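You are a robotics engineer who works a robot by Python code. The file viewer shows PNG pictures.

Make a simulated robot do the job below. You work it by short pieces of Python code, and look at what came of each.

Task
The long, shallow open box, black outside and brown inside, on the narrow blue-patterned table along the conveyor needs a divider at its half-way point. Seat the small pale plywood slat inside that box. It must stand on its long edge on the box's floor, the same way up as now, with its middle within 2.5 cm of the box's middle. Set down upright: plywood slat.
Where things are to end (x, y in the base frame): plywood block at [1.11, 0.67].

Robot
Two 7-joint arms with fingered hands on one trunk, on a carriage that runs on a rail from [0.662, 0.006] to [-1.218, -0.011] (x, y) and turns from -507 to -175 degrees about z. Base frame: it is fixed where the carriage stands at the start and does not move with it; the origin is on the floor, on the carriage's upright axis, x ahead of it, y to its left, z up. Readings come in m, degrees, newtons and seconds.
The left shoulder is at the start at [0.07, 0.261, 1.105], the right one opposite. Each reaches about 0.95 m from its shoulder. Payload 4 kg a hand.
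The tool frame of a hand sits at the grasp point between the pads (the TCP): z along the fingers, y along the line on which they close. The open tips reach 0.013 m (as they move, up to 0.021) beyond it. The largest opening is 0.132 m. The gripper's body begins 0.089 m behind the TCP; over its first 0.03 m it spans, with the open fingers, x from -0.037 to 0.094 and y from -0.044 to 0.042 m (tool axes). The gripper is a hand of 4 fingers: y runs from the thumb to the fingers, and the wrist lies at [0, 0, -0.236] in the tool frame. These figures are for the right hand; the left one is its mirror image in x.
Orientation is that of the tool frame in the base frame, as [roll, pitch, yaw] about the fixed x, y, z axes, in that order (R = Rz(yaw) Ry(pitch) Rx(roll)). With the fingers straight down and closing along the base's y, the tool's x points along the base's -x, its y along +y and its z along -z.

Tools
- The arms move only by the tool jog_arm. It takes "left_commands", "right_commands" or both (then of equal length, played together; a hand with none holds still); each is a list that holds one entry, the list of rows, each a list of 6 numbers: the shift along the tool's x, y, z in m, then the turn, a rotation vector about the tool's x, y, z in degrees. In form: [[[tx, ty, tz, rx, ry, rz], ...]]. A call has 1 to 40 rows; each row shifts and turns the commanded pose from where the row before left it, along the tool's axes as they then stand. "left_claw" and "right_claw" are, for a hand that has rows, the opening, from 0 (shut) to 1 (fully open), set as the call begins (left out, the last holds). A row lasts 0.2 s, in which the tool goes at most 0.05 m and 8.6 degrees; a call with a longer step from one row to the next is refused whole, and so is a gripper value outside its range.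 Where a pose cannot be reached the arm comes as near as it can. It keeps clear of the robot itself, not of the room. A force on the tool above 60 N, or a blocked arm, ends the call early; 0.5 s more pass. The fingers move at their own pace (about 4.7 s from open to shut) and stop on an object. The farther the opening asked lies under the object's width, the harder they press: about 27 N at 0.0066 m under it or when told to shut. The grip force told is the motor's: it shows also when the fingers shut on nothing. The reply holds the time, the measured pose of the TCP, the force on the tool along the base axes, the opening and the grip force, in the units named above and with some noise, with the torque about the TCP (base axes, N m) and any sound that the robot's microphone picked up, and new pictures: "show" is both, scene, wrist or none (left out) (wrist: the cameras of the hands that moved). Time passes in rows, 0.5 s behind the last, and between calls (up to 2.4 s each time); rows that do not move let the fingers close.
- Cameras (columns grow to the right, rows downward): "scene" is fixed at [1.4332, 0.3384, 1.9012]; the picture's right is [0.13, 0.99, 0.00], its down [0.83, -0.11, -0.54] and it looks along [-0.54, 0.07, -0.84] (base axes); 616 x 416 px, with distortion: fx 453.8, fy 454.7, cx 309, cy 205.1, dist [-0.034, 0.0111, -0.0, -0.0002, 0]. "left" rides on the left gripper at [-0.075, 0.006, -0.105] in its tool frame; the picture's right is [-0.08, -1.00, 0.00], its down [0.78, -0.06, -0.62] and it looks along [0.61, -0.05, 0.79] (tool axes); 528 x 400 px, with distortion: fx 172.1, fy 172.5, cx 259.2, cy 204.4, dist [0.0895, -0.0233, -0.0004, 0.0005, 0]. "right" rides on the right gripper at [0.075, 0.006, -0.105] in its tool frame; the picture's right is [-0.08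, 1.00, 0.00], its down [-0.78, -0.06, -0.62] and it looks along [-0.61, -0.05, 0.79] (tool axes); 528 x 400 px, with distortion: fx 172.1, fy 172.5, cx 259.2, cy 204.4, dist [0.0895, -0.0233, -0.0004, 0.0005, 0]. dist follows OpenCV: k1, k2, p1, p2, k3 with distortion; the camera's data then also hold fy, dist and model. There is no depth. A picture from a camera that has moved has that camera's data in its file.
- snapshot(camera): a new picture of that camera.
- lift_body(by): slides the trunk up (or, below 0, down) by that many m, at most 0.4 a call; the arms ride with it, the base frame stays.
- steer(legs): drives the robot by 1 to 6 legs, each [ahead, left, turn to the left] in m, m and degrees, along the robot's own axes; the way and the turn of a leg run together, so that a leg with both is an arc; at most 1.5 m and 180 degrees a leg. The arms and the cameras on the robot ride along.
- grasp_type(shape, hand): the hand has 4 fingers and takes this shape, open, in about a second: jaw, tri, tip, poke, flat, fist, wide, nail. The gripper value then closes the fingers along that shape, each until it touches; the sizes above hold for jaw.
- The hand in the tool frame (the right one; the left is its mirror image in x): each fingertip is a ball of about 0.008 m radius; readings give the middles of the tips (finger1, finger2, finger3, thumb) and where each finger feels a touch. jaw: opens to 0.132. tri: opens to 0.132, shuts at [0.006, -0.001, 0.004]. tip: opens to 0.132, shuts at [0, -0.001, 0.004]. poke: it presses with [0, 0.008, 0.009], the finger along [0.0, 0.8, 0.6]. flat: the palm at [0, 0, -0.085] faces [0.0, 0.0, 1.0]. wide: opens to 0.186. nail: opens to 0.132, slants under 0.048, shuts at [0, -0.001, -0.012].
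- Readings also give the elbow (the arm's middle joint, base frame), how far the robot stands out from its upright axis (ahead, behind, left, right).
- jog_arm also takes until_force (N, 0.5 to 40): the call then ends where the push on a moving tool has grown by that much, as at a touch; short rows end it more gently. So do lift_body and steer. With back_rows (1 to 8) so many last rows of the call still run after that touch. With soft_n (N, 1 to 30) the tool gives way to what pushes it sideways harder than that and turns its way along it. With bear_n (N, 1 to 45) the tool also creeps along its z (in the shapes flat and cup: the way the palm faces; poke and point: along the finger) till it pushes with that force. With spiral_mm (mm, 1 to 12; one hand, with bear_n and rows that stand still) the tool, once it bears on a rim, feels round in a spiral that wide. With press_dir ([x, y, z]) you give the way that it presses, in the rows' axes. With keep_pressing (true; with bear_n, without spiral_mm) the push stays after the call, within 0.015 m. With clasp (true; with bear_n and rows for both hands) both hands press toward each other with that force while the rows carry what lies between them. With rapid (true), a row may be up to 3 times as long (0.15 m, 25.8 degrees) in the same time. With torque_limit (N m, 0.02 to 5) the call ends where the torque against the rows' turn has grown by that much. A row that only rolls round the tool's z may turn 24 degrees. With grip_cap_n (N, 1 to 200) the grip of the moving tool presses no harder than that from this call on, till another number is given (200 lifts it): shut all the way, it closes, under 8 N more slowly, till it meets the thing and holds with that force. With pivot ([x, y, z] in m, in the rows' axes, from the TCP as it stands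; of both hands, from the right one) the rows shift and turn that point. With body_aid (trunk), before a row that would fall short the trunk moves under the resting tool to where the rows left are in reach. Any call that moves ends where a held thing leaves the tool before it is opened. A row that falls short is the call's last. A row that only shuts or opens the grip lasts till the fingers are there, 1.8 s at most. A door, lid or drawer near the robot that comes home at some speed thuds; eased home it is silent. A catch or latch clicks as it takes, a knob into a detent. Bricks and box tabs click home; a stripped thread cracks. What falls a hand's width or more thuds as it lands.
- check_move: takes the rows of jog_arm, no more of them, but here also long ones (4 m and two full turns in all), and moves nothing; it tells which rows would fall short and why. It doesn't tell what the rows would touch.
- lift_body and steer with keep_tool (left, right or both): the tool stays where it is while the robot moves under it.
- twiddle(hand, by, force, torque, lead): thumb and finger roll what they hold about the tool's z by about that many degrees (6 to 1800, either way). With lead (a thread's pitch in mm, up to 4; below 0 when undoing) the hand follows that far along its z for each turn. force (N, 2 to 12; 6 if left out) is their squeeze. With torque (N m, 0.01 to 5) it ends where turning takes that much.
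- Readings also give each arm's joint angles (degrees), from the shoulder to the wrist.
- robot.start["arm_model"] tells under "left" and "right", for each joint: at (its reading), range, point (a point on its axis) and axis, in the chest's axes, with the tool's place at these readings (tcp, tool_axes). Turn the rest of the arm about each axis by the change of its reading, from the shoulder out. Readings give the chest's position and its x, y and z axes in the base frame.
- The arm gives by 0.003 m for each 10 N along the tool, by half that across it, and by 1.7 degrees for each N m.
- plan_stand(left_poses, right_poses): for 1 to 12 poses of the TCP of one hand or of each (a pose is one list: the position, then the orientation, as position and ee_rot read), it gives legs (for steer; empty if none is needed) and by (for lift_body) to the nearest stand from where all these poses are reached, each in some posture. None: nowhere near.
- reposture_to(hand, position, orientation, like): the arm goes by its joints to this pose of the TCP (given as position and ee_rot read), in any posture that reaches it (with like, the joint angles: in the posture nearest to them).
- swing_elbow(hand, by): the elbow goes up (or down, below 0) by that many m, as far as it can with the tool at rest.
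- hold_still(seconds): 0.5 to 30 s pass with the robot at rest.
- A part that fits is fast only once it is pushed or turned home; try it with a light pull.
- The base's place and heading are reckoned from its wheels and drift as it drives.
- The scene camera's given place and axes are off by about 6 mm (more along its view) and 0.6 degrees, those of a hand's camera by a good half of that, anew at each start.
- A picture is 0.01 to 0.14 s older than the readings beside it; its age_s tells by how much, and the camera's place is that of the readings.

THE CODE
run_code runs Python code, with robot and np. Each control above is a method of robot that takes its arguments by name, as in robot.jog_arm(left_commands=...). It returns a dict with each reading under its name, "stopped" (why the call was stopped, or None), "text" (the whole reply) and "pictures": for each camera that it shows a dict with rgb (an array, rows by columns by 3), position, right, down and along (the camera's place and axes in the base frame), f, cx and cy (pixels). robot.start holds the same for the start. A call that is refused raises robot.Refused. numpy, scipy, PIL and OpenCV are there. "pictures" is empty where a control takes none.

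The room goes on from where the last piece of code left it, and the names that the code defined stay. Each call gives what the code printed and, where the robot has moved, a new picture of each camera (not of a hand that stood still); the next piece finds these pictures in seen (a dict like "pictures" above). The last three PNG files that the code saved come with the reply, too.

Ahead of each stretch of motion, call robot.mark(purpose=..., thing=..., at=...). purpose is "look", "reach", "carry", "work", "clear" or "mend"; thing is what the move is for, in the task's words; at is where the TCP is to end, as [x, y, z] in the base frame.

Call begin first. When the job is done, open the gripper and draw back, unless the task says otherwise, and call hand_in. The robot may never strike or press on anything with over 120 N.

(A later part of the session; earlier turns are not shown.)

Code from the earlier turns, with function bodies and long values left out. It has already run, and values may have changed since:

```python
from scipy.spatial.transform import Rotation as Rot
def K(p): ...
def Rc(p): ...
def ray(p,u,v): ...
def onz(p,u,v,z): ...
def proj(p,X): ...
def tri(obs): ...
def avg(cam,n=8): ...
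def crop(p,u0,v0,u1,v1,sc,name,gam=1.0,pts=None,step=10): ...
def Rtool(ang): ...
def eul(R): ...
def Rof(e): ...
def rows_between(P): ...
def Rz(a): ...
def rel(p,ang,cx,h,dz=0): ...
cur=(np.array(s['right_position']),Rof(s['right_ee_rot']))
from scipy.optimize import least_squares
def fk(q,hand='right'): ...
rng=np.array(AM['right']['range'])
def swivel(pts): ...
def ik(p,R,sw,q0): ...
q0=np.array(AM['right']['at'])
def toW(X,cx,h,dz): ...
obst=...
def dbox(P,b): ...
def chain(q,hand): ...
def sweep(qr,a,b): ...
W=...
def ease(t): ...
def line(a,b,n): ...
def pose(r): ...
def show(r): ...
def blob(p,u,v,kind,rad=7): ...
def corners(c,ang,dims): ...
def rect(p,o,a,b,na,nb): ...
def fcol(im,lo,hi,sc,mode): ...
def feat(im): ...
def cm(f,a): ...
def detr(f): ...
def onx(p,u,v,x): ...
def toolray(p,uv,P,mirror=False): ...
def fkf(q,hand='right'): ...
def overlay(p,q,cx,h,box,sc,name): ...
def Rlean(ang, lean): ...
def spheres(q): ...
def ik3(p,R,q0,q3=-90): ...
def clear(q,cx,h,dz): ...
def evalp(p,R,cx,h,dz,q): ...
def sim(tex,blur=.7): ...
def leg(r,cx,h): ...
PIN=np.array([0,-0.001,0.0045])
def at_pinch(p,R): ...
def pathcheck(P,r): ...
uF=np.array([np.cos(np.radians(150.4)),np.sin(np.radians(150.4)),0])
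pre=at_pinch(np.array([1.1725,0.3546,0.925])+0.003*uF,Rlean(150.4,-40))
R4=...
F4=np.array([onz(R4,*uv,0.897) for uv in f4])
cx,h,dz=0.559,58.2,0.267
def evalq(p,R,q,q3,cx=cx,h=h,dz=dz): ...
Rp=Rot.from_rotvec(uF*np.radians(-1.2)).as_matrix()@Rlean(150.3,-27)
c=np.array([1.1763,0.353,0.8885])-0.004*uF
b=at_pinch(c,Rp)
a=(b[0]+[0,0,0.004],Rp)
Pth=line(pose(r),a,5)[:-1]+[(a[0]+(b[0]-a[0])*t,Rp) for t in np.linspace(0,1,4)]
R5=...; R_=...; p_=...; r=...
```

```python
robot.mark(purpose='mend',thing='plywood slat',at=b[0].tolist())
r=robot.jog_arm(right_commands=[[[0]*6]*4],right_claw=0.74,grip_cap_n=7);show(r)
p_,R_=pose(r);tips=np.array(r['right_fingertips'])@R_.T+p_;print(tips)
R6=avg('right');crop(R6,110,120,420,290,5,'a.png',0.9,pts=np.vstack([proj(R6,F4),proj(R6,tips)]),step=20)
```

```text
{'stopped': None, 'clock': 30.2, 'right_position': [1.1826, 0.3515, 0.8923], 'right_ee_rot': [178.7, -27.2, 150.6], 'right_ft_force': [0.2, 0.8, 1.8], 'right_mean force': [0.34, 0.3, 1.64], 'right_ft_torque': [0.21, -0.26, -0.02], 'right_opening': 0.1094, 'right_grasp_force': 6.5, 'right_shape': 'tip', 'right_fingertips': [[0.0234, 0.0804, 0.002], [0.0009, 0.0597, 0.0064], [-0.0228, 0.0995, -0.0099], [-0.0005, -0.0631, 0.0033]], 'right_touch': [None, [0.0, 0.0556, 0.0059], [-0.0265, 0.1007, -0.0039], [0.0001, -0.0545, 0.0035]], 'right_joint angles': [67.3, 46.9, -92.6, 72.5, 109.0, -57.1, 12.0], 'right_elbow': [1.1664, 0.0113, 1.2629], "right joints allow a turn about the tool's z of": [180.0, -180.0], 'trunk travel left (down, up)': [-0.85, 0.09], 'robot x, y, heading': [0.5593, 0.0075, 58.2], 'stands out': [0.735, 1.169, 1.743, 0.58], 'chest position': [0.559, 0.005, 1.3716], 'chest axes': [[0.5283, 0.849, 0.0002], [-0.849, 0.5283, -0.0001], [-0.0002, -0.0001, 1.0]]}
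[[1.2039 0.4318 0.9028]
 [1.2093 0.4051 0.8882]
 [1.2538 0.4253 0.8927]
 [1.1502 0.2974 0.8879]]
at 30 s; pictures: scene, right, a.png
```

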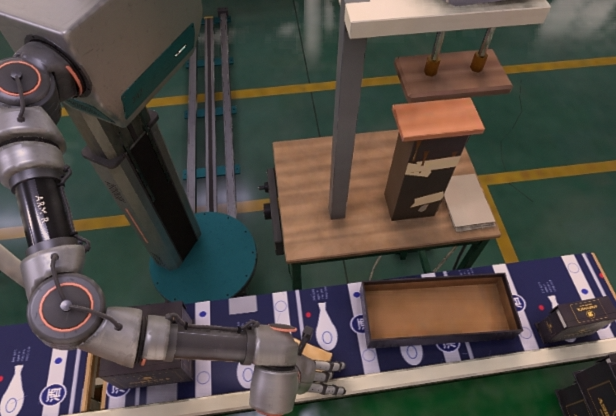

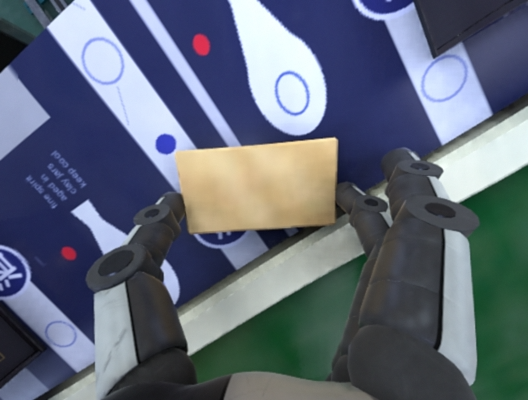

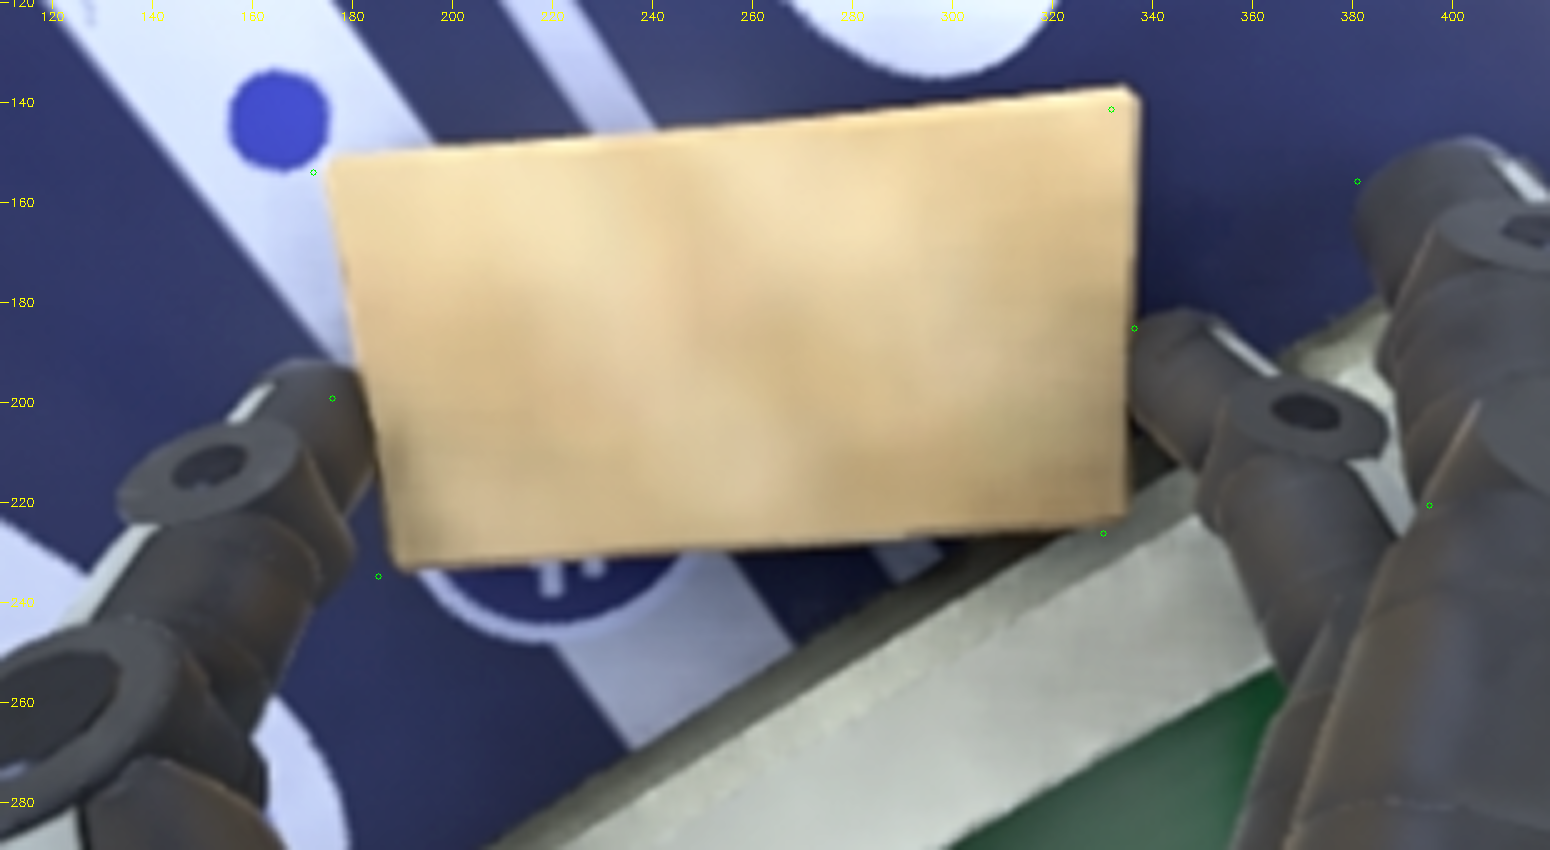

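```python
def simarm(P,q,cx=cx,h=h,dz=dz):
    q=np.array(q,float);Q=[]
    for p,R in P:
        pc=Rz(-h)@(p-[cx,.005,1.1046+dz]);Rc_=Rz(-h)@R
        for _ in range(8):
            t,Rt,pts,axs=fkf(q);J=np.vstack([np.cross(axs,t-pts).T,axs.T])
            e=np.r_[pc-t,Rot.from_matrix(Rc_@Rt.T).as_rotvec()]
            q=q+np.degrees(np.linalg.pinv(J)@e)*0.6
        Q.append(q.copy())
    return np.array(Q)
print(simarm(line((np.array([1.1575,.31,1.0303]),Rof([-179.9,0,-129.7])),pre,18),[83.5,55.2,-98.8,108,81.8,-77.8,-28.4])[-1].round(1))
print(simarm(line(cur,W[0],10),q0,0,0,0)[-1].round(1))
print('table edge',onz(R4,130,104,.878),onz(R4,0,181,.878),onz(R4,270,2,.878))
R_pick=pose(r)[1];pin0=pose(r)[0]+R_pick@PIN
def rollpath(yaw,lean,pin1,n=24):
    out=[]
    for t in np.linspace(0,1,n+1):
        e=ease(np.clip((t-0.1)/0.9,0,1));ez=ease(np.clip(t/0.55,0,1))
        R=Rlean(150.3+(yaw-150.3)*e,-27.2+(lean+27.2)*e)
        R=Rot.from_rotvec(Rot.from_matrix(R_pick@Rlean(150.3,-27.2).T).as_rotvec()*(1-e)).as_matrix()@R
        p=pin0+(np.array(pin1)-pin0)*[e,e,ez];out.append(at_pinch(p,R))
    return out
for yaw in(185,195,205):
  for y in(.31,.35,.38):
    P_=rollpath(yaw,63,(1.11,y,.95));P_+=line(P_[-1],at_pinch((1.11,y,.911),P_[-1][1]),3)[1:]
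    Q=simarm(P_,r['right_joint angles']);w={}
    for q in Q:
        for k,v in clear(q,cx,h,dz).items(): w[k]=min(w.get(k,9),v)
    print(yaw,y,Q[-1].round(0),np.minimum(Q-rng[:,0],rng[:,1]-Q).min().round(0),w)
```

```text
[ 66.3  47.7 -86.2  66.4 123.4 -64.4   0.6]
[ 103.2   24.6  -76.5   50.6   87.4 -112.3  -66.1]
table edge [1.0138 0.2956 0.878 ] [1.0082 0.1395 0.878 ] [1.0105 0.4716 0.878 ]
185 0.31 [  73.   24. -137.  104.   30. -106.   73.] 5.0 {'table': 0.024, 'carton': 0.069, 'rail': 0.056, 'ptable': 0.033, 'ctrl': 0.065}
185 0.35 [  74.   19. -136.   98.   33. -103.   70.] 9.0 {'table': 0.024, 'carton': 0.069, 'rail': 0.056, 'ptable': 0.02, 'ctrl': 0.065}
185 0.38 [  74.   16. -136.   92.   35. -100.   68.] 11.0 {'table': 0.024, 'carton': 0.069, 'rail': 0.056, 'ptable': 0.02, 'post': 0.069, 'ctrl': 0.07}
195 0.31 [  72.   28. -139.  107.   17. -104.   67.] 8.0 {'table': 0.021, 'carton': 0.069, 'rail': 0.056, 'ptable': 0.053, 'ctrl': 0.067}
195 0.35 [  73.   24. -138.  102.   21. -100.   66.] 9.0 {'table': 0.021, 'carton': 0.069, 'rail': 0.056, 'ptable': 0.027, 'ctrl': 0.067}
195 0.38 [  74.   20. -137.   97.   24.  -98.   64.] 10.0 {'table': 0.021, 'carton': 0.069, 'rail': 0.056, 'ptable': 0.023, 'ctrl': 0.068}
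205 0.31 [  70.   33. -140.  109.    4.  -99.   61.] 7.0 {'table': 0.015, 'carton': 0.069, 'rail': 0.056, 'blackbox': 0.059, 'ptable': 0.076, 'ctrl': 0.074}
205 0.35 [  72.   29. -139.  104.    9.  -96.   61.] 8.0 {'table': 0.015, 'carton': 0.069, 'rail': 0.056, 'ptable': 0.045, 'ctrl': 0.074, 'blackbox': 0.079}
205 0.38 [  73.   25. -138.  100.   12.  -94.   60.] 9.0 {'table': 0.015, 'carton': 0.069, 'rail': 0.056, 'ptable': 0.031, 'ctrl': 0.074}
at 30 s; pictures: none, as the robot has not moved
```

```python
P_=rollpath(190,63,(1.105,.31,.935),26)
t=robot.check_move(right_commands=[rows_between(P_+[at_pinch((1.105,.31,.908),P_[-1][1])])])['text'];print(t)
if t.startswith('every row'):
    robot.mark(purpose='mend',thing='plywood slat',at=P_[-1][0].tolist())
    r=robot.jog_arm(right_commands=[rows_between(P_)]);show(r)
    R7=avg('right');S7=avg('scene');L7=avg('left')
    crop(R7,110,100,420,290,5,'a.png',0.8,step=20);crop(S7,230,280,340,360,10,'b.png',0.8);crop(L7,420,0,528,140,8,'c.png',0.9)
```

```text
every row is in reach
right fingertips at the last pose, as now bent (base frame): [[1.078, 0.388, 0.888], [1.095, 0.37, 0.907], [1.085, 0.409, 0.935], [1.116, 0.248, 0.909]]
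{'stopped': None, 'clock': 36.3, 'right_position': [1.1013, 0.3111, 0.9373], 'right_ee_rot': [-179.1, 62.5, -168.9], 'right_ft_force': [1.0, 0.0, -1.1], 'right_ft_torque': [0.02, 0.0, -0.01], 'right_opening': 0.1118, 'right_grasp_force': 6.7, 'right_shape': 'tip', 'right_fingertips': [[0.0231, 0.0774, 0.0039], [0.0009, 0.0597, 0.0064], [-0.0224, 0.0795, 0.0048], [-0.0005, -0.0631, 0.0033]], 'right_touch': [None, [-0.0002, 0.0541, 0.0054], None, [0.0, -0.0561, 0.0031]], 'right_joint angles': [74.5, 26.5, -137.2, 110.1, 24.9, -107.4, 69.4], 'right_elbow': [1.1157, 0.1243, 1.2575], "right joints allow a turn about the tool's z of": [180.0, -250.0], 'trunk travel left (down, up)': [-0.85, 0.09], 'robot x, y, heading': [0.5593, 0.0075, 58.2], 'stands out': [0.625, 1.169, 1.743, 0.487], 'chest position': [0.5604, 0.0064, 1.3741], 'chest axes': [[0.5283, 0.849, -0.0001], [-0.849, 0.5283, 0.0], [0.0, 0.0001, 1.0]]}
at 36 s; pictures: scene, right, a.png, b.png, c.png
```

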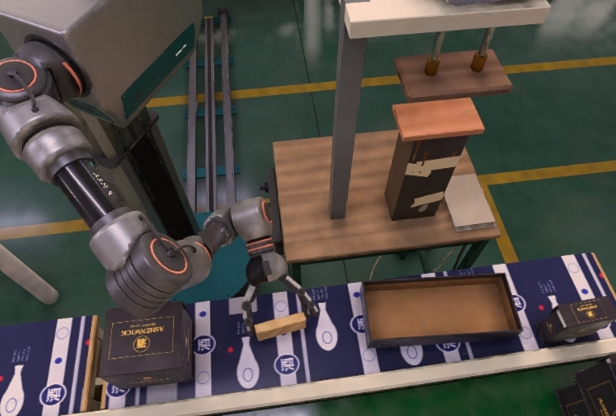

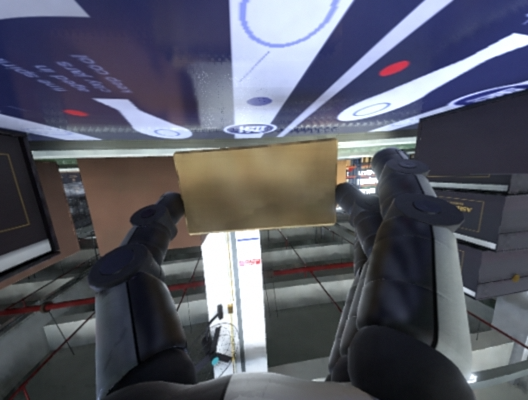

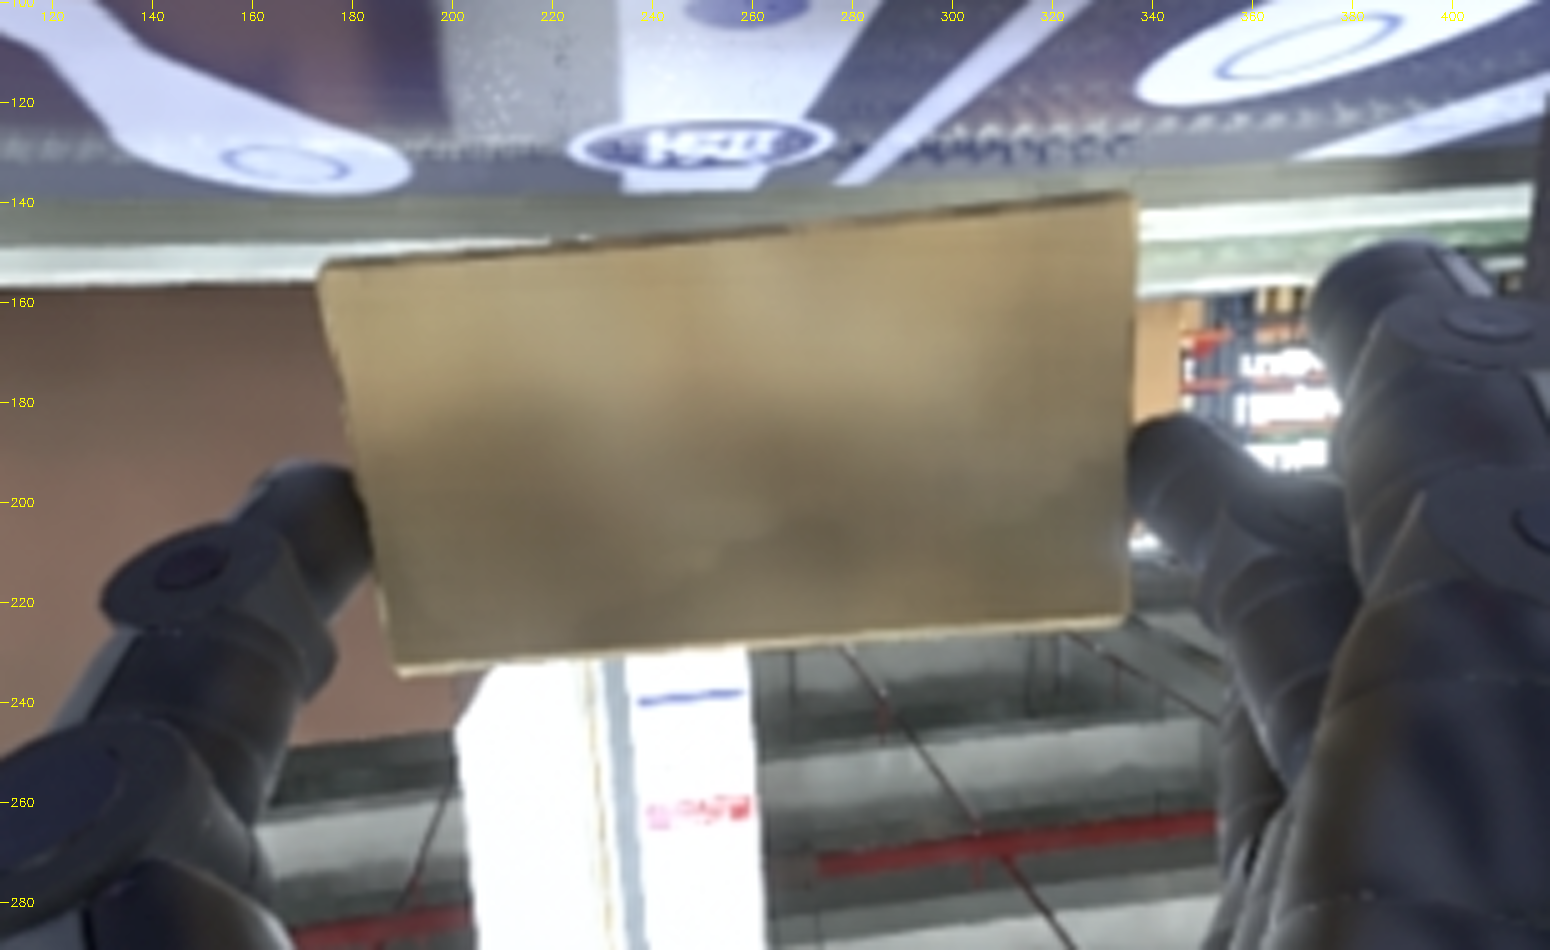

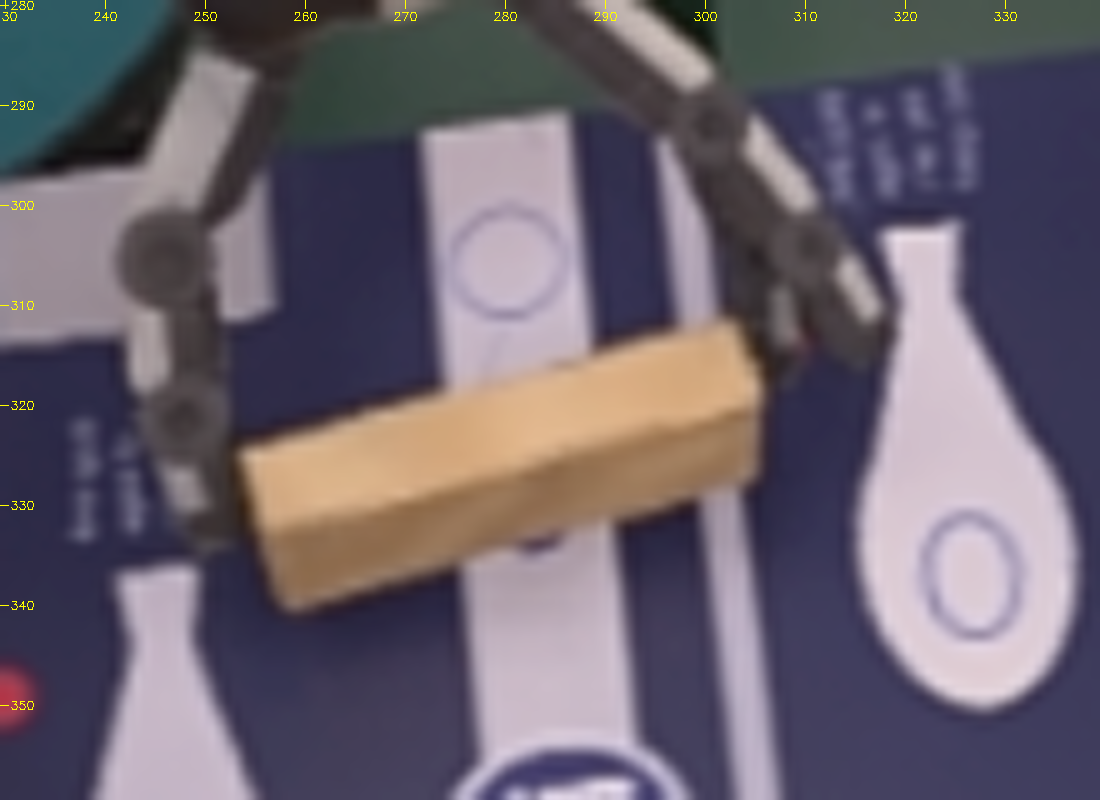

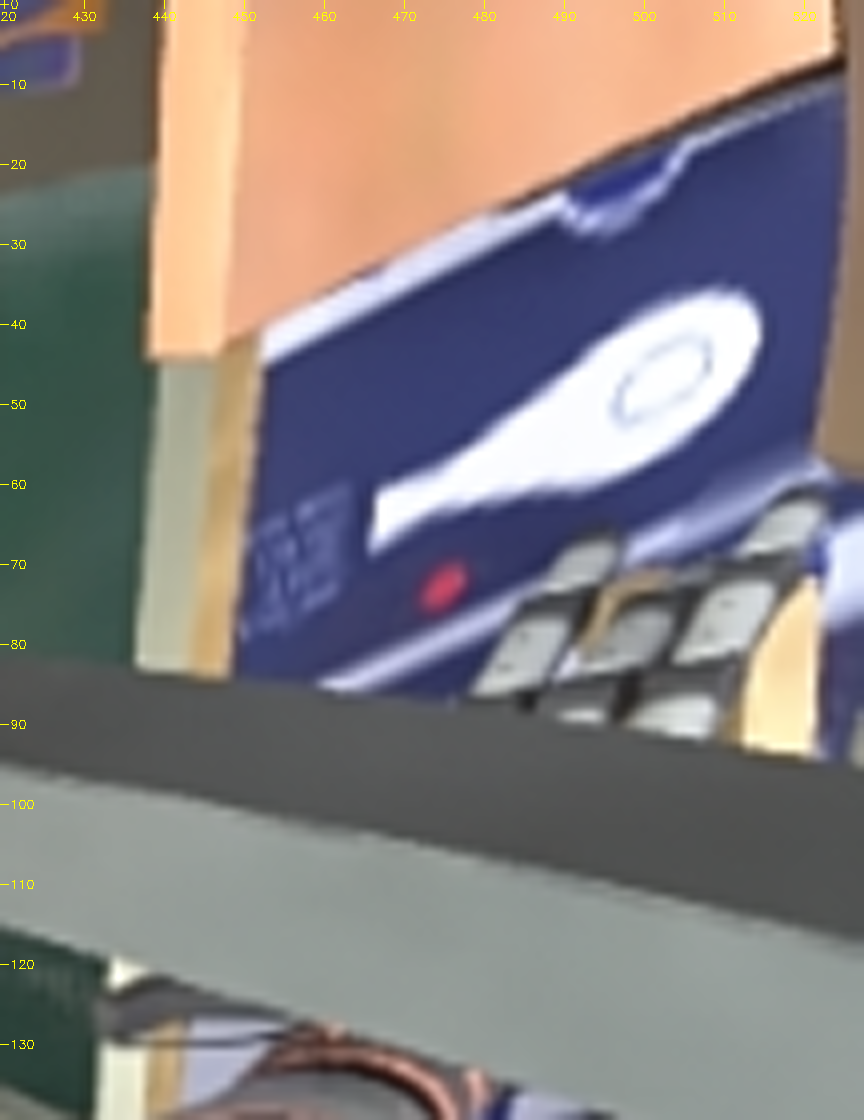

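```python
def pnp(p,uvs,obj,R0_,c0):
    def f(x): return (proj(p,(Rot.from_rotvec(x[3:]).as_matrix()@R0_@obj.T).T+x[:3])-np.array(uvs)).ravel()
    s_=least_squares(f,np.r_[c0,0,0,0]);return s_.x[:3],Rot.from_rotvec(s_.x[3:]).as_matrix()@R0_,np.abs(s_.fun).max()
Ls,Ts,Hs=.108,.0185,.059
obj=np.array([[-Ls/2,Ts/2,-Hs/2],[-Ls/2,Ts/2,Hs/2],[Ls/2,Ts/2,Hs/2],[Ls/2,Ts/2,-Hs/2]])
c7,Rs7,e=pnp(R7,[(172.8,151.3),(188.7,235.2),(335.5,225),(337.4,137.3)],obj,Rz(100),[1.105,.31,.93]);print(c7,Rs7,e)
c6,Rs6,e=pnp(R6,[(174,150.7),(188.7,234.3),(335,224.3),(337.8,136)],obj,Rz(60)@Rot.from_euler('x',90,degrees=True).as_matrix(),[1.176,.353,.888]);print(c6,Rs6,e)
print('dots',onz(R7,395,68,.878),onz(R7,259,101,.878),tri([(R7,395,68),(R4,*blob(R4,227,115,'r',10))]),tri([(R7,259,101),(R4,*blob(R4,195.5,175,'b',9))]))
```

```text
[1.1052 0.3099 0.9327] [[-0.1583 -0.9871  0.0258]
 [ 0.9872 -0.1577  0.0234]
 [-0.0191  0.0292  0.9994]] 0.4135649485841668
[1.1777 0.3554 0.8898] [[ 0.4906  0.0109  0.8713]
 [ 0.8713 -0.0223 -0.4903]
 [ 0.0141  0.9997 -0.0204]] 0.6999023144651346
dots [1.0613 0.3719 0.878 ] [1.0936 0.3124 0.878 ] (array([1.0725, 0.3778, 0.872 ]), [np.float64(0.0035192292280638686), np.float64(0.003519229228064019)]) (array([1.1103, 0.3131, 0.8724]), [np.float64(0.0019841768039388337), np.float64(0.001984176803938796)])
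at 36 s; pictures: none, as the robot has not moved
```

```python
p_,R_=pose(r);pin=p_+R_@PIN
corr=Rot.from_rotvec(np.cross(Rs7[:,2],[0,0,1])*0.7).as_matrix();Rd=corr@R_
a=at_pinch(pin-[0,0,.020],Rd)
Pth=line((p_,R_),a,4)[:-1]+[(a[0]-[0,0,.0012*k],Rd) for k in range(12)]
robot.mark(purpose='mend',thing='plywood slat',at=(a[0]-[0,0,.007]).tolist())
r=robot.jog_arm(right_commands=[rows_between(Pth)],until_force=2.5);show(r)
p_,R_=pose(r);print(np.array(r['right_fingertips'])@R_.T+p_)
S8=avg('scene');crop(S8,230,280,340,360,10,'b.png',0.8)
```

```text
{'stopped': "stopped in row 13 (right hand): the force on the tool changed by as much as was asked; the commanded pose now lies on the row's line, as far along as the tool got", 'clock': 39.5, 'right_position': [1.1019, 0.3092, 0.9087], 'right_ee_rot': [179.3, 63.8, -170.6], 'right_ft_force': [-0.3, 0.0, -0.3], 'right_ft_torque': [0.05, 0.01, -0.02], 'right_opening': 0.1117, 'right_grasp_force': 6.8, 'right_shape': 'tip', 'right_fingertips': [[0.0231, 0.0774, 0.0039], [0.0009, 0.0597, 0.0064], [-0.0224, 0.0795, 0.0048], [-0.0005, -0.0631, 0.0033]], 'right_touch': [None, [-0.0005, 0.0548, 0.0061], None, [0.0, -0.0565, 0.0043]], 'right_joint angles': [67.4, 27.1, -133.0, 104.5, 18.8, -107.8, 66.9], 'right_elbow': [1.1092, 0.1109, 1.2213], "right joints allow a turn about the tool's z of": [180.0, -250.0], 'trunk travel left (down, up)': [-0.85, 0.09], 'robot x, y, heading': [0.5593, 0.0075, 58.2], 'stands out': [0.624, 1.169, 1.743, 0.49], 'chest position': [0.56, 0.0067, 1.3712], 'chest axes': [[0.5283, 0.849, 0.0], [-0.849, 0.5283, 0.0], [0.0, 0.0, 1.0]], 'stopped in row 13 (right hand)': "the force on the tool changed by as much as was asked; the commanded pose now lies on the row's line, as far along as the tool got"}
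[[1.0818 0.3844 0.8867]
 [1.0968 0.3689 0.9054]
 [1.1021 0.3899 0.9271]
 [1.116  0.2476 0.9074]]
at 40 s; pictures: scene, right, b.png
```

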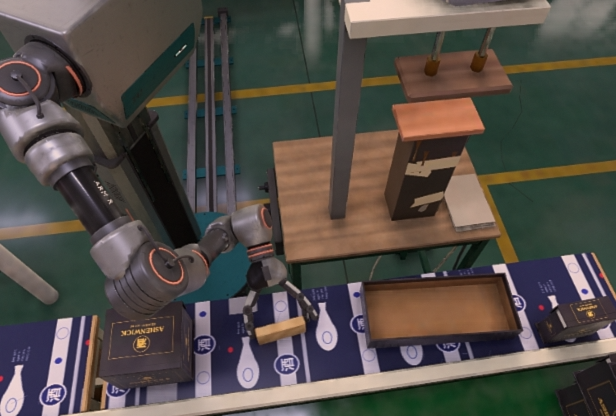

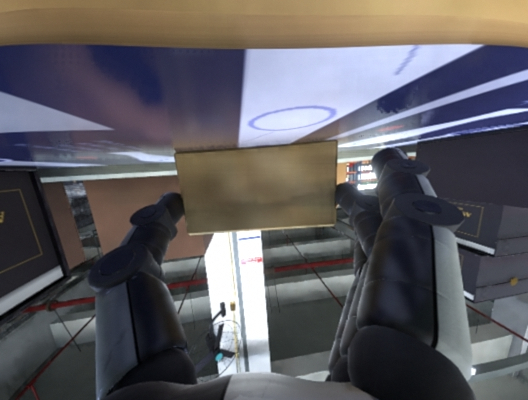

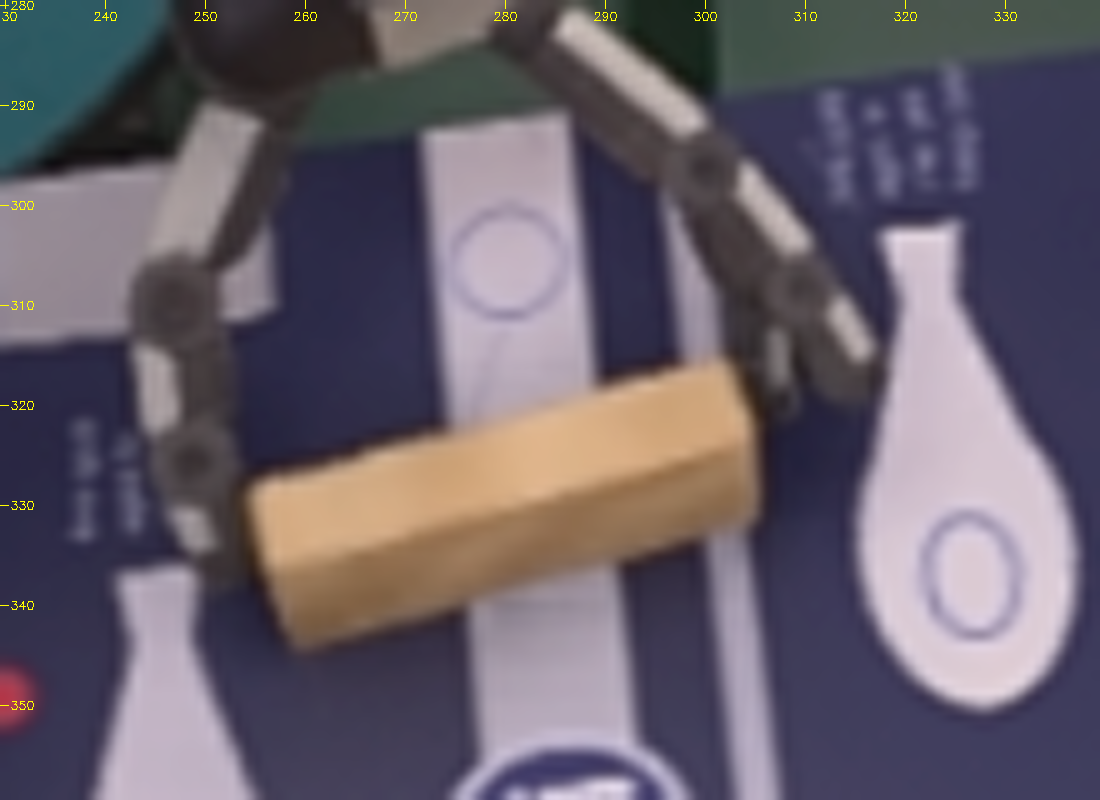

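```python
p_,R_=pose(r);pin=p_+R_@PIN
def uppath(n=28):
    out=[];dR=Rot.from_matrix(R_@Rlean(190,63.8).T).as_rotvec()
    for t in np.linspace(0,1,n+1):
        ez=ease(np.clip(t/0.4,0,1));el=ease(np.clip((t-0.12)/0.7,0,1));ey=ease(np.clip((t-0.35)/0.65,0,1))
        R=Rot.from_rotvec(dR*(1-el)).as_matrix()@Rlean(190-91*ey,63.8*(1-el))
        out.append(at_pinch(pin+[0,0,0.075*ez],R))
    return out
P_=uppath();Q=simarm(P_+line(P_[-1],(P_[-1][0]-[0,0,.07],P_[-1][1]),3)[1:],r['right_joint angles']);w={}
for q in Q[1:]:
    for k,v in clear(q,cx,h,dz).items(): w[k]=min(w.get(k,9),v)
print(Q[-1].round(0),np.minimum(Q-rng[:,0],rng[:,1]-Q).min().round(0),w)
t=robot.check_move(right_commands=[rows_between(P_)])['text'];print(t)
if t.startswith('every row') and min(w.values())>0.01:
    robot.mark(purpose='mend',thing='plywood slat',at=P_[-1][0].tolist())
    r=robot.jog_arm(right_commands=[[[0]*6]],right_claw=1.0);show(r)
```

```text
[ 68.  50. -98. 106.  69. -71. 109.] 6.0 {'ptable': 0.04, 'table': 0.026, 'ctrl': 0.06}
every row is in reach
right fingertips at the last pose, as now bent (base frame): [[1.179, 0.345, 0.983], [1.165, 0.32, 0.981], [1.188, 0.3, 0.983], [1.044, 0.3, 0.983]]
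{'stopped': None, 'clock': 41.0, 'right_position': [1.0995, 0.3101, 0.9089], 'right_ee_rot': [179.6, 63.8, -170.2], 'right_ft_force': [-0.3, -0.4, 0.0], 'right_mean force': [0.15, 0.02, -0.13], 'right_ft_torque': [0.0, 0.02, -0.01], 'right_opening': 0.1321, 'right_grasp_force': 0.1, 'right_shape': 'tip', 'right_fingertips': [[0.0228, 0.1009, -0.0107], [0.0, 0.074, 0.0062], [-0.0233, 0.0996, -0.0097], [-0.0002, -0.0761, 0.0038]], 'right_joint angles': [67.3, 26.9, -132.9, 104.4, 18.9, -107.9, 66.7], 'right_elbow': [1.1076, 0.1088, 1.2214], "right joints allow a turn about the tool's z of": [180.0, -250.0], 'trunk travel left (down, up)': [-0.85, 0.09], 'robot x, y, heading': [0.5593, 0.0075, 58.2], 'stands out': [0.63, 1.169, 1.743, 0.489], 'chest position': [0.5599, 0.0067, 1.3712], 'chest axes': [[0.5283, 0.849, 0.0], [-0.849, 0.5283, 0.0], [0.0, 0.0, 1.0]]}
at 41 s; pictures: scene, right
```

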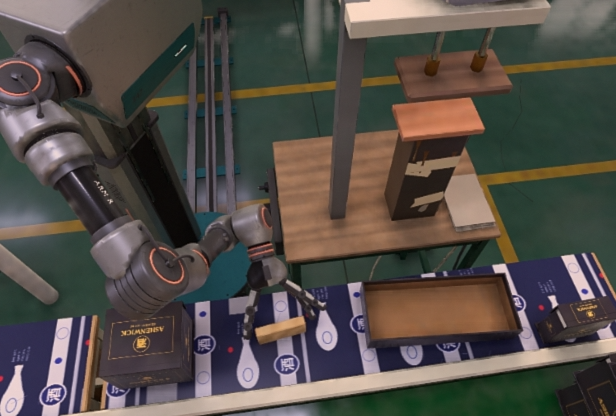

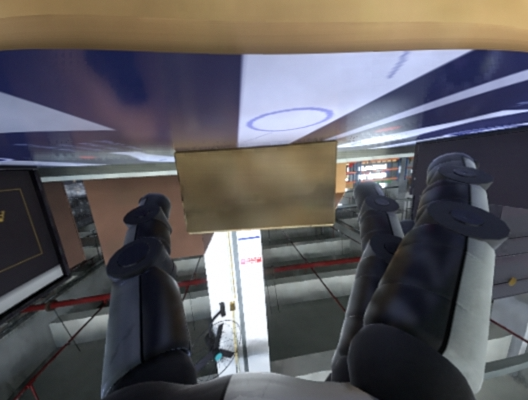

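```python
p_,R_=pose(r);pin=p_+R_@PIN
P_=uppath()
r=robot.jog_arm(right_commands=[rows_between(P_)]);show(r)
if not r['stopped']:
    r=robot.grasp_type(shape='jaw',hand='right');show(r)
R9=avg('right');S9=avg('scene')
crop(R9,200,80,330,240,7,'a.png',0.9)
```

```text
{'stopped': None, 'clock': 47.1, 'right_position': [1.1048, 0.3096, 0.9856], 'right_ee_rot': [-180.0, -0.4, 99.0], 'right_ft_force': [0.9, 0.7, 0.1], 'right_ft_torque': [0.06, 0.02, 0.0], 'right_opening': 0.1321, 'right_grasp_force': 0.2, 'right_shape': 'tip', 'right_fingertips': [[0.0228, 0.1009, -0.0107], [0.0, 0.074, 0.0062], [-0.0233, 0.0996, -0.0097], [-0.0002, -0.0761, 0.0038]], 'right_joint angles': [73.6, 53.1, -94.1, 112.3, 73.9, -77.8, 110.4], 'right_elbow': [1.1804, -0.0151, 1.298], "right joints allow a turn about the tool's z of": [60.0, -280.0], 'trunk travel left (down, up)': [-0.85, 0.09], 'robot x, y, heading': [0.5593, 0.0075, 58.2], 'stands out': [0.644, 1.169, 1.743, 0.611], 'chest position': [0.5599, 0.0067, 1.3711], 'chest axes': [[0.5283, 0.849, 0.0], [-0.849, 0.5283, 0.0], [0.0, 0.0, 1.0]]}
{'stopped': None, 'clock': 48.0, 'right_position': [1.1047, 0.3096, 0.9856], 'right_ee_rot': [-180.0, -0.4, 99.0], 'right_ft_force': [0.7, -0.5, -0.2], 'right_ft_torque': [0.0, -0.02, 0.03], 'right_opening': 0.1321, 'right_grasp_force': 0.1, 'right_shape': 'jaw', 'right_fingertips': [[0.0232, 0.0768, 0.0055], [0.0, 0.074, 0.0062], [-0.0222, 0.0745, 0.0055], [-0.0002, -0.0761, 0.0038]], 'right_joint angles': [73.6, 53.1, -94.1, 112.3, 74.0, -77.8, 110.4], 'right_elbow': [1.1804, -0.0151, 1.298], 'trunk travel left (down, up)': [-0.85, 0.09], 'robot x, y, heading': [0.5593, 0.0075, 58.2], 'stands out': [0.633, 1.169, 1.743, 0.611], 'chest position': [0.5599, 0.0066, 1.3711], 'chest axes': [[0.5283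, 0.849, 0.0], [-0.849, 0.5283, 0.0], [0.0, 0.0, 1.0]]}
at 48 s; pictures: scene, right, a.png
```

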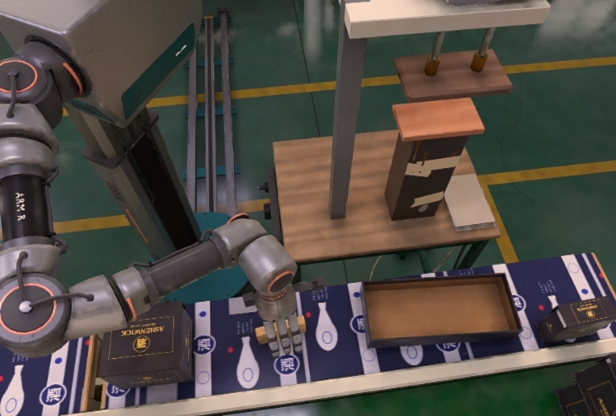

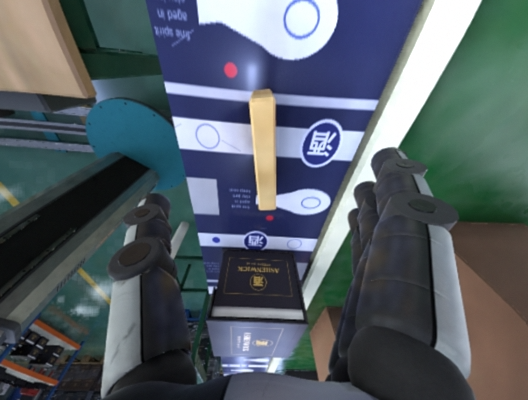

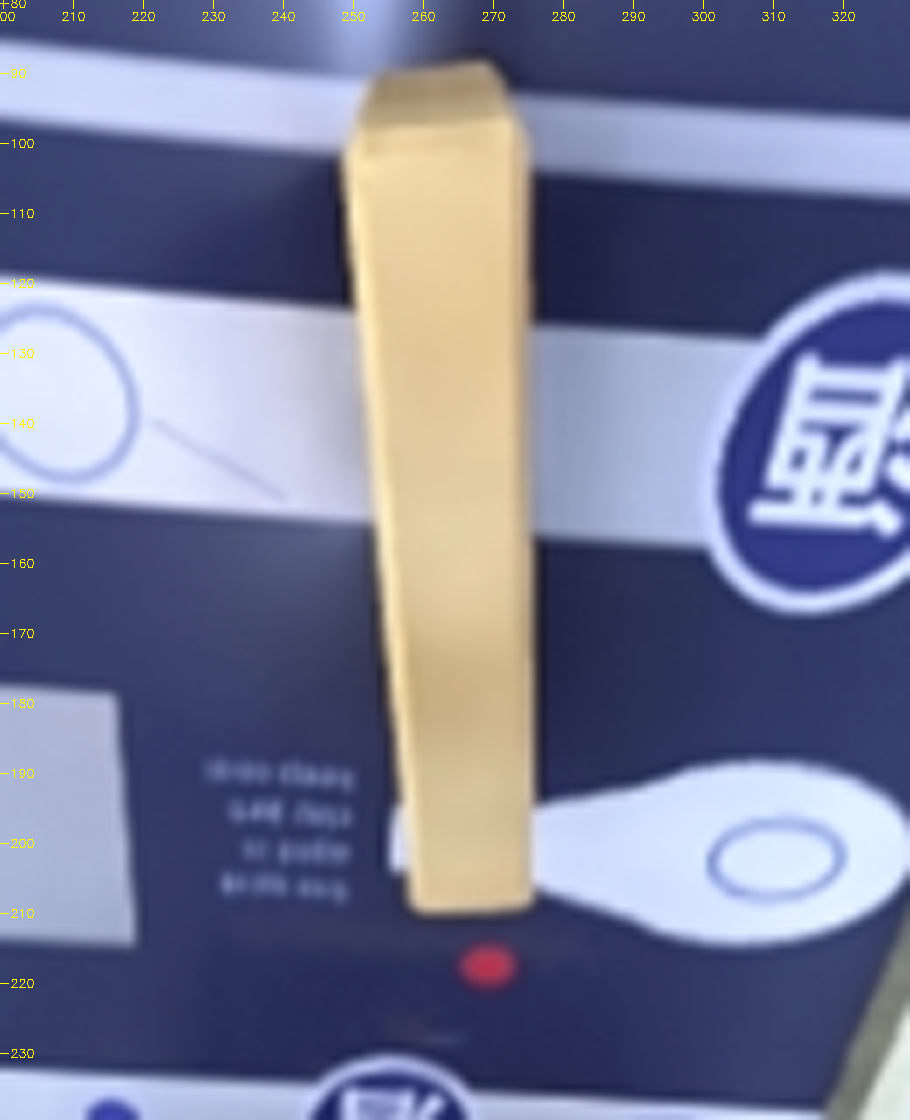

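```python
t9=[(248.3,99.5),(275.3,97.5),(276,209.5),(258,210.3)]
P=np.array([onz(R9,*uv,0.935) for uv in t9]);d=(P[0]+P[1]-P[2]-P[3])/2;c9=P.mean(0);ang9=np.degrees(np.arctan2(d[1],d[0]))
print(c9,np.linalg.norm(d),ang9,np.linalg.norm(P[0]-P[1]),np.linalg.norm(P[2]-P[3]))
G=at_pinch([c9[0],c9[1],0.914],Rtool(ang9))
if np.linalg.norm(c9[:2]-[1.105,.31])<0.008 and abs(ang9-99)<4:
    robot.mark(purpose='reach',thing='plywood slat',at=G[0].tolist())
    r=robot.jog_arm(right_commands=[rows_between(line(pose(r),G,14))],right_claw=0.29);show(r)
    R10=avg('right');crop(R10,170,90,360,290,6,'a.png',0.8,pts=proj(R10,P))
```

```text
[1.1112 0.3099 0.935 ] 0.11058224292078192 98.3898249585988 0.02065614401828484 0.021218275516172995
{'stopped': None, 'clock': 51.1, 'right_position': [1.1127, 0.3099, 0.9195], 'right_ee_rot': [-179.7, 0.4, 98.5], 'right_ft_force': [0.6, -0.1, -0.3], 'right_ft_torque': [-0.01, 0.0, -0.01], 'right_opening': 0.0388, 'right_grasp_force': 0.1, 'right_shape': 'jaw', 'right_fingertips': [[0.0229, 0.0278, 0.0055], [-0.0002, 0.0269, 0.0059], [-0.0225, 0.0264, 0.005], [0.0, -0.0283, 0.0034]], 'right_joint angles': [68.5, 50.1, -97.2, 105.2, 69.9, -71.6, 108.8], 'right_elbow': [1.1705, -0.0069, 1.2735], "right joints allow a turn about the tool's z of": [60.0, -280.0], 'trunk travel left (down, up)': [-0.85, 0.09], 'robot x, y, heading': [0.5593, 0.0075, 58.2], 'stands out': [0.638, 1.169, 1.743, 0.6], 'chest position': [0.5599, 0.0066, 1.3707], 'chest axes': [[0.5283, 0.849, 0.0], [-0.849, 0.5283, 0.0], [0.0, 0.0, 1.0]]}
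at 51 s; pictures: scene, right, a.png
```

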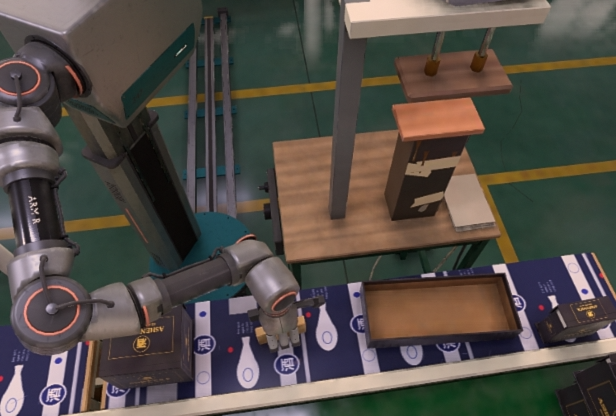

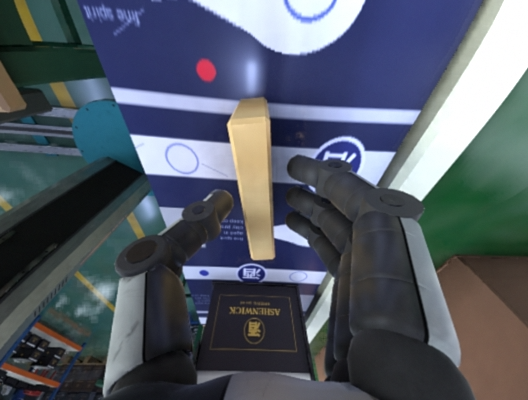

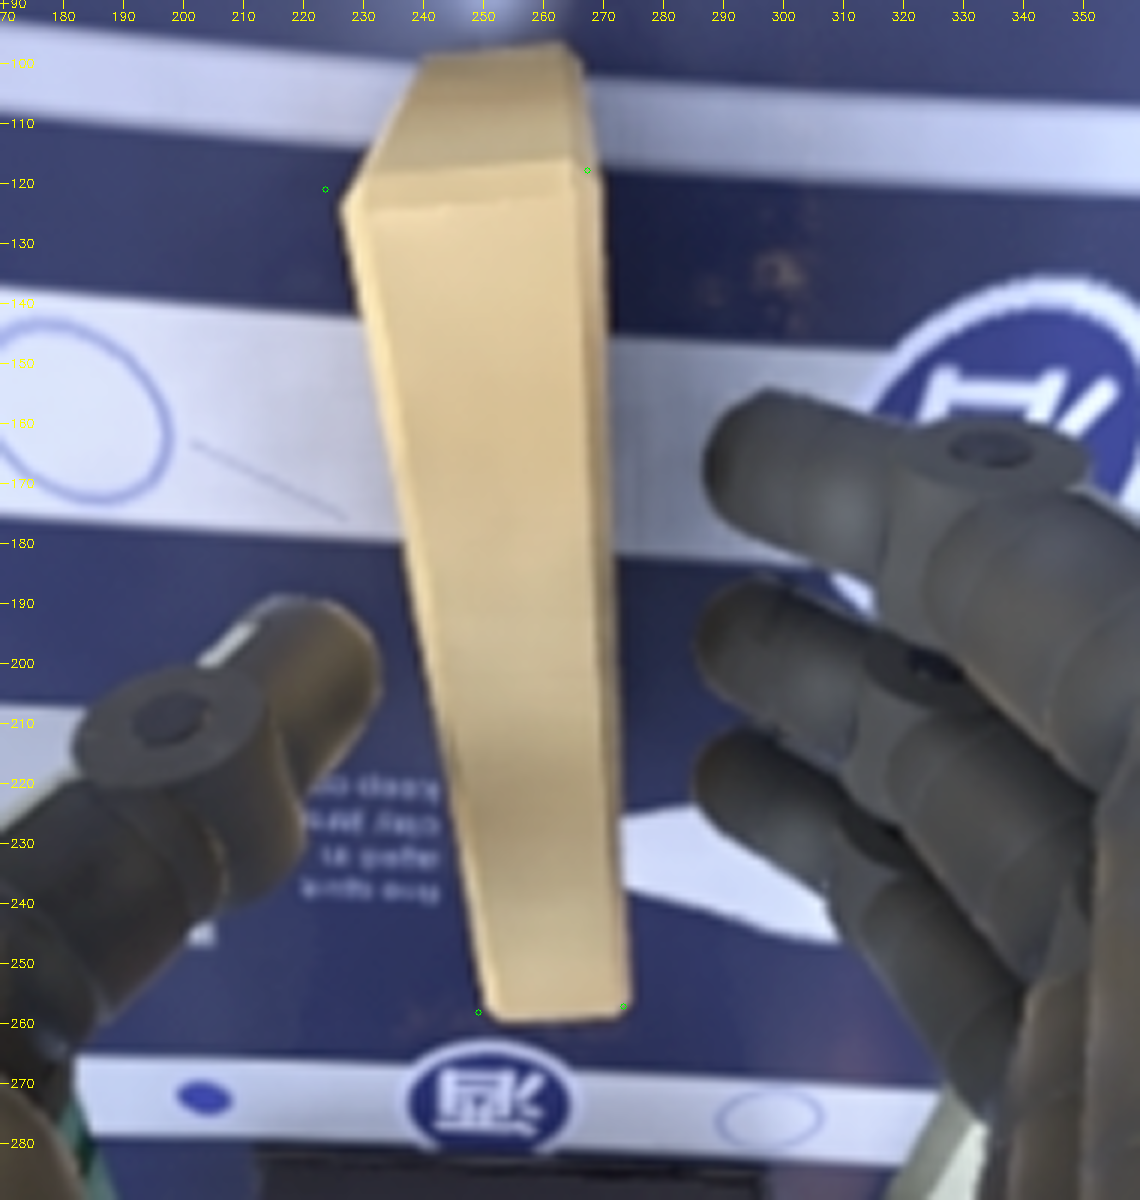

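```python
r=robot.jog_arm(right_commands=[[[0,-0.0013,0,0,0,0]]+[[0]*6]*6],right_claw=0.09,grip_cap_n=5);show(r)
R11=avg('right');crop(R11,170,90,360,290,6,'a.png',0.8,pts=proj(R11,P))
```

```text
{'stopped': None, 'clock': 52.6, 'right_position': [1.1108, 0.3076, 0.9192], 'right_ee_rot': [-179.9, 0.4, 98.6], 'right_ft_force': [0.1, -0.2, 0.4], 'right_mean force': [0.22, 0.04, 0.2], 'right_ft_torque': [-0.02, 0.01, 0.0], 'right_opening': 0.0181, 'right_grasp_force': 5.2, 'right_shape': 'jaw', 'right_fingertips': [[0.0226, 0.0171, 0.0047], [0.0, 0.0156, 0.0045], [-0.0234, 0.0169, 0.0052], [0.0001, -0.018, 0.003]], 'right_touch': [[0.0226, 0.0108, 0.0051], [0.0, 0.0095, 0.0051], [-0.0232, 0.0103, 0.0051], [0.0001, -0.0107, 0.0029]], 'right_joint angles': [68.4, 50.3, -97.2, 105.7, 69.7, -71.7, 109.2], 'right_elbow': [1.1729, -0.0073, 1.2714], "right joints allow a turn about the tool's z of": [60.0, -280.0], 'trunk travel left (down, up)': [-0.85, 0.09], 'robot x, y, heading': [0.5593, 0.0075, 58.2], 'stands out': [0.636, 1.169, 1.743, 0.601], 'chest position': [0.5599, 0.0066, 1.3707], 'chest axes': [[0.5283, 0.849, 0.0], [-0.849, 0.5283, 0.0], [0.0, 0.0, 1.0]]}
at 53 s; pictures: scene, right, a.png
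```

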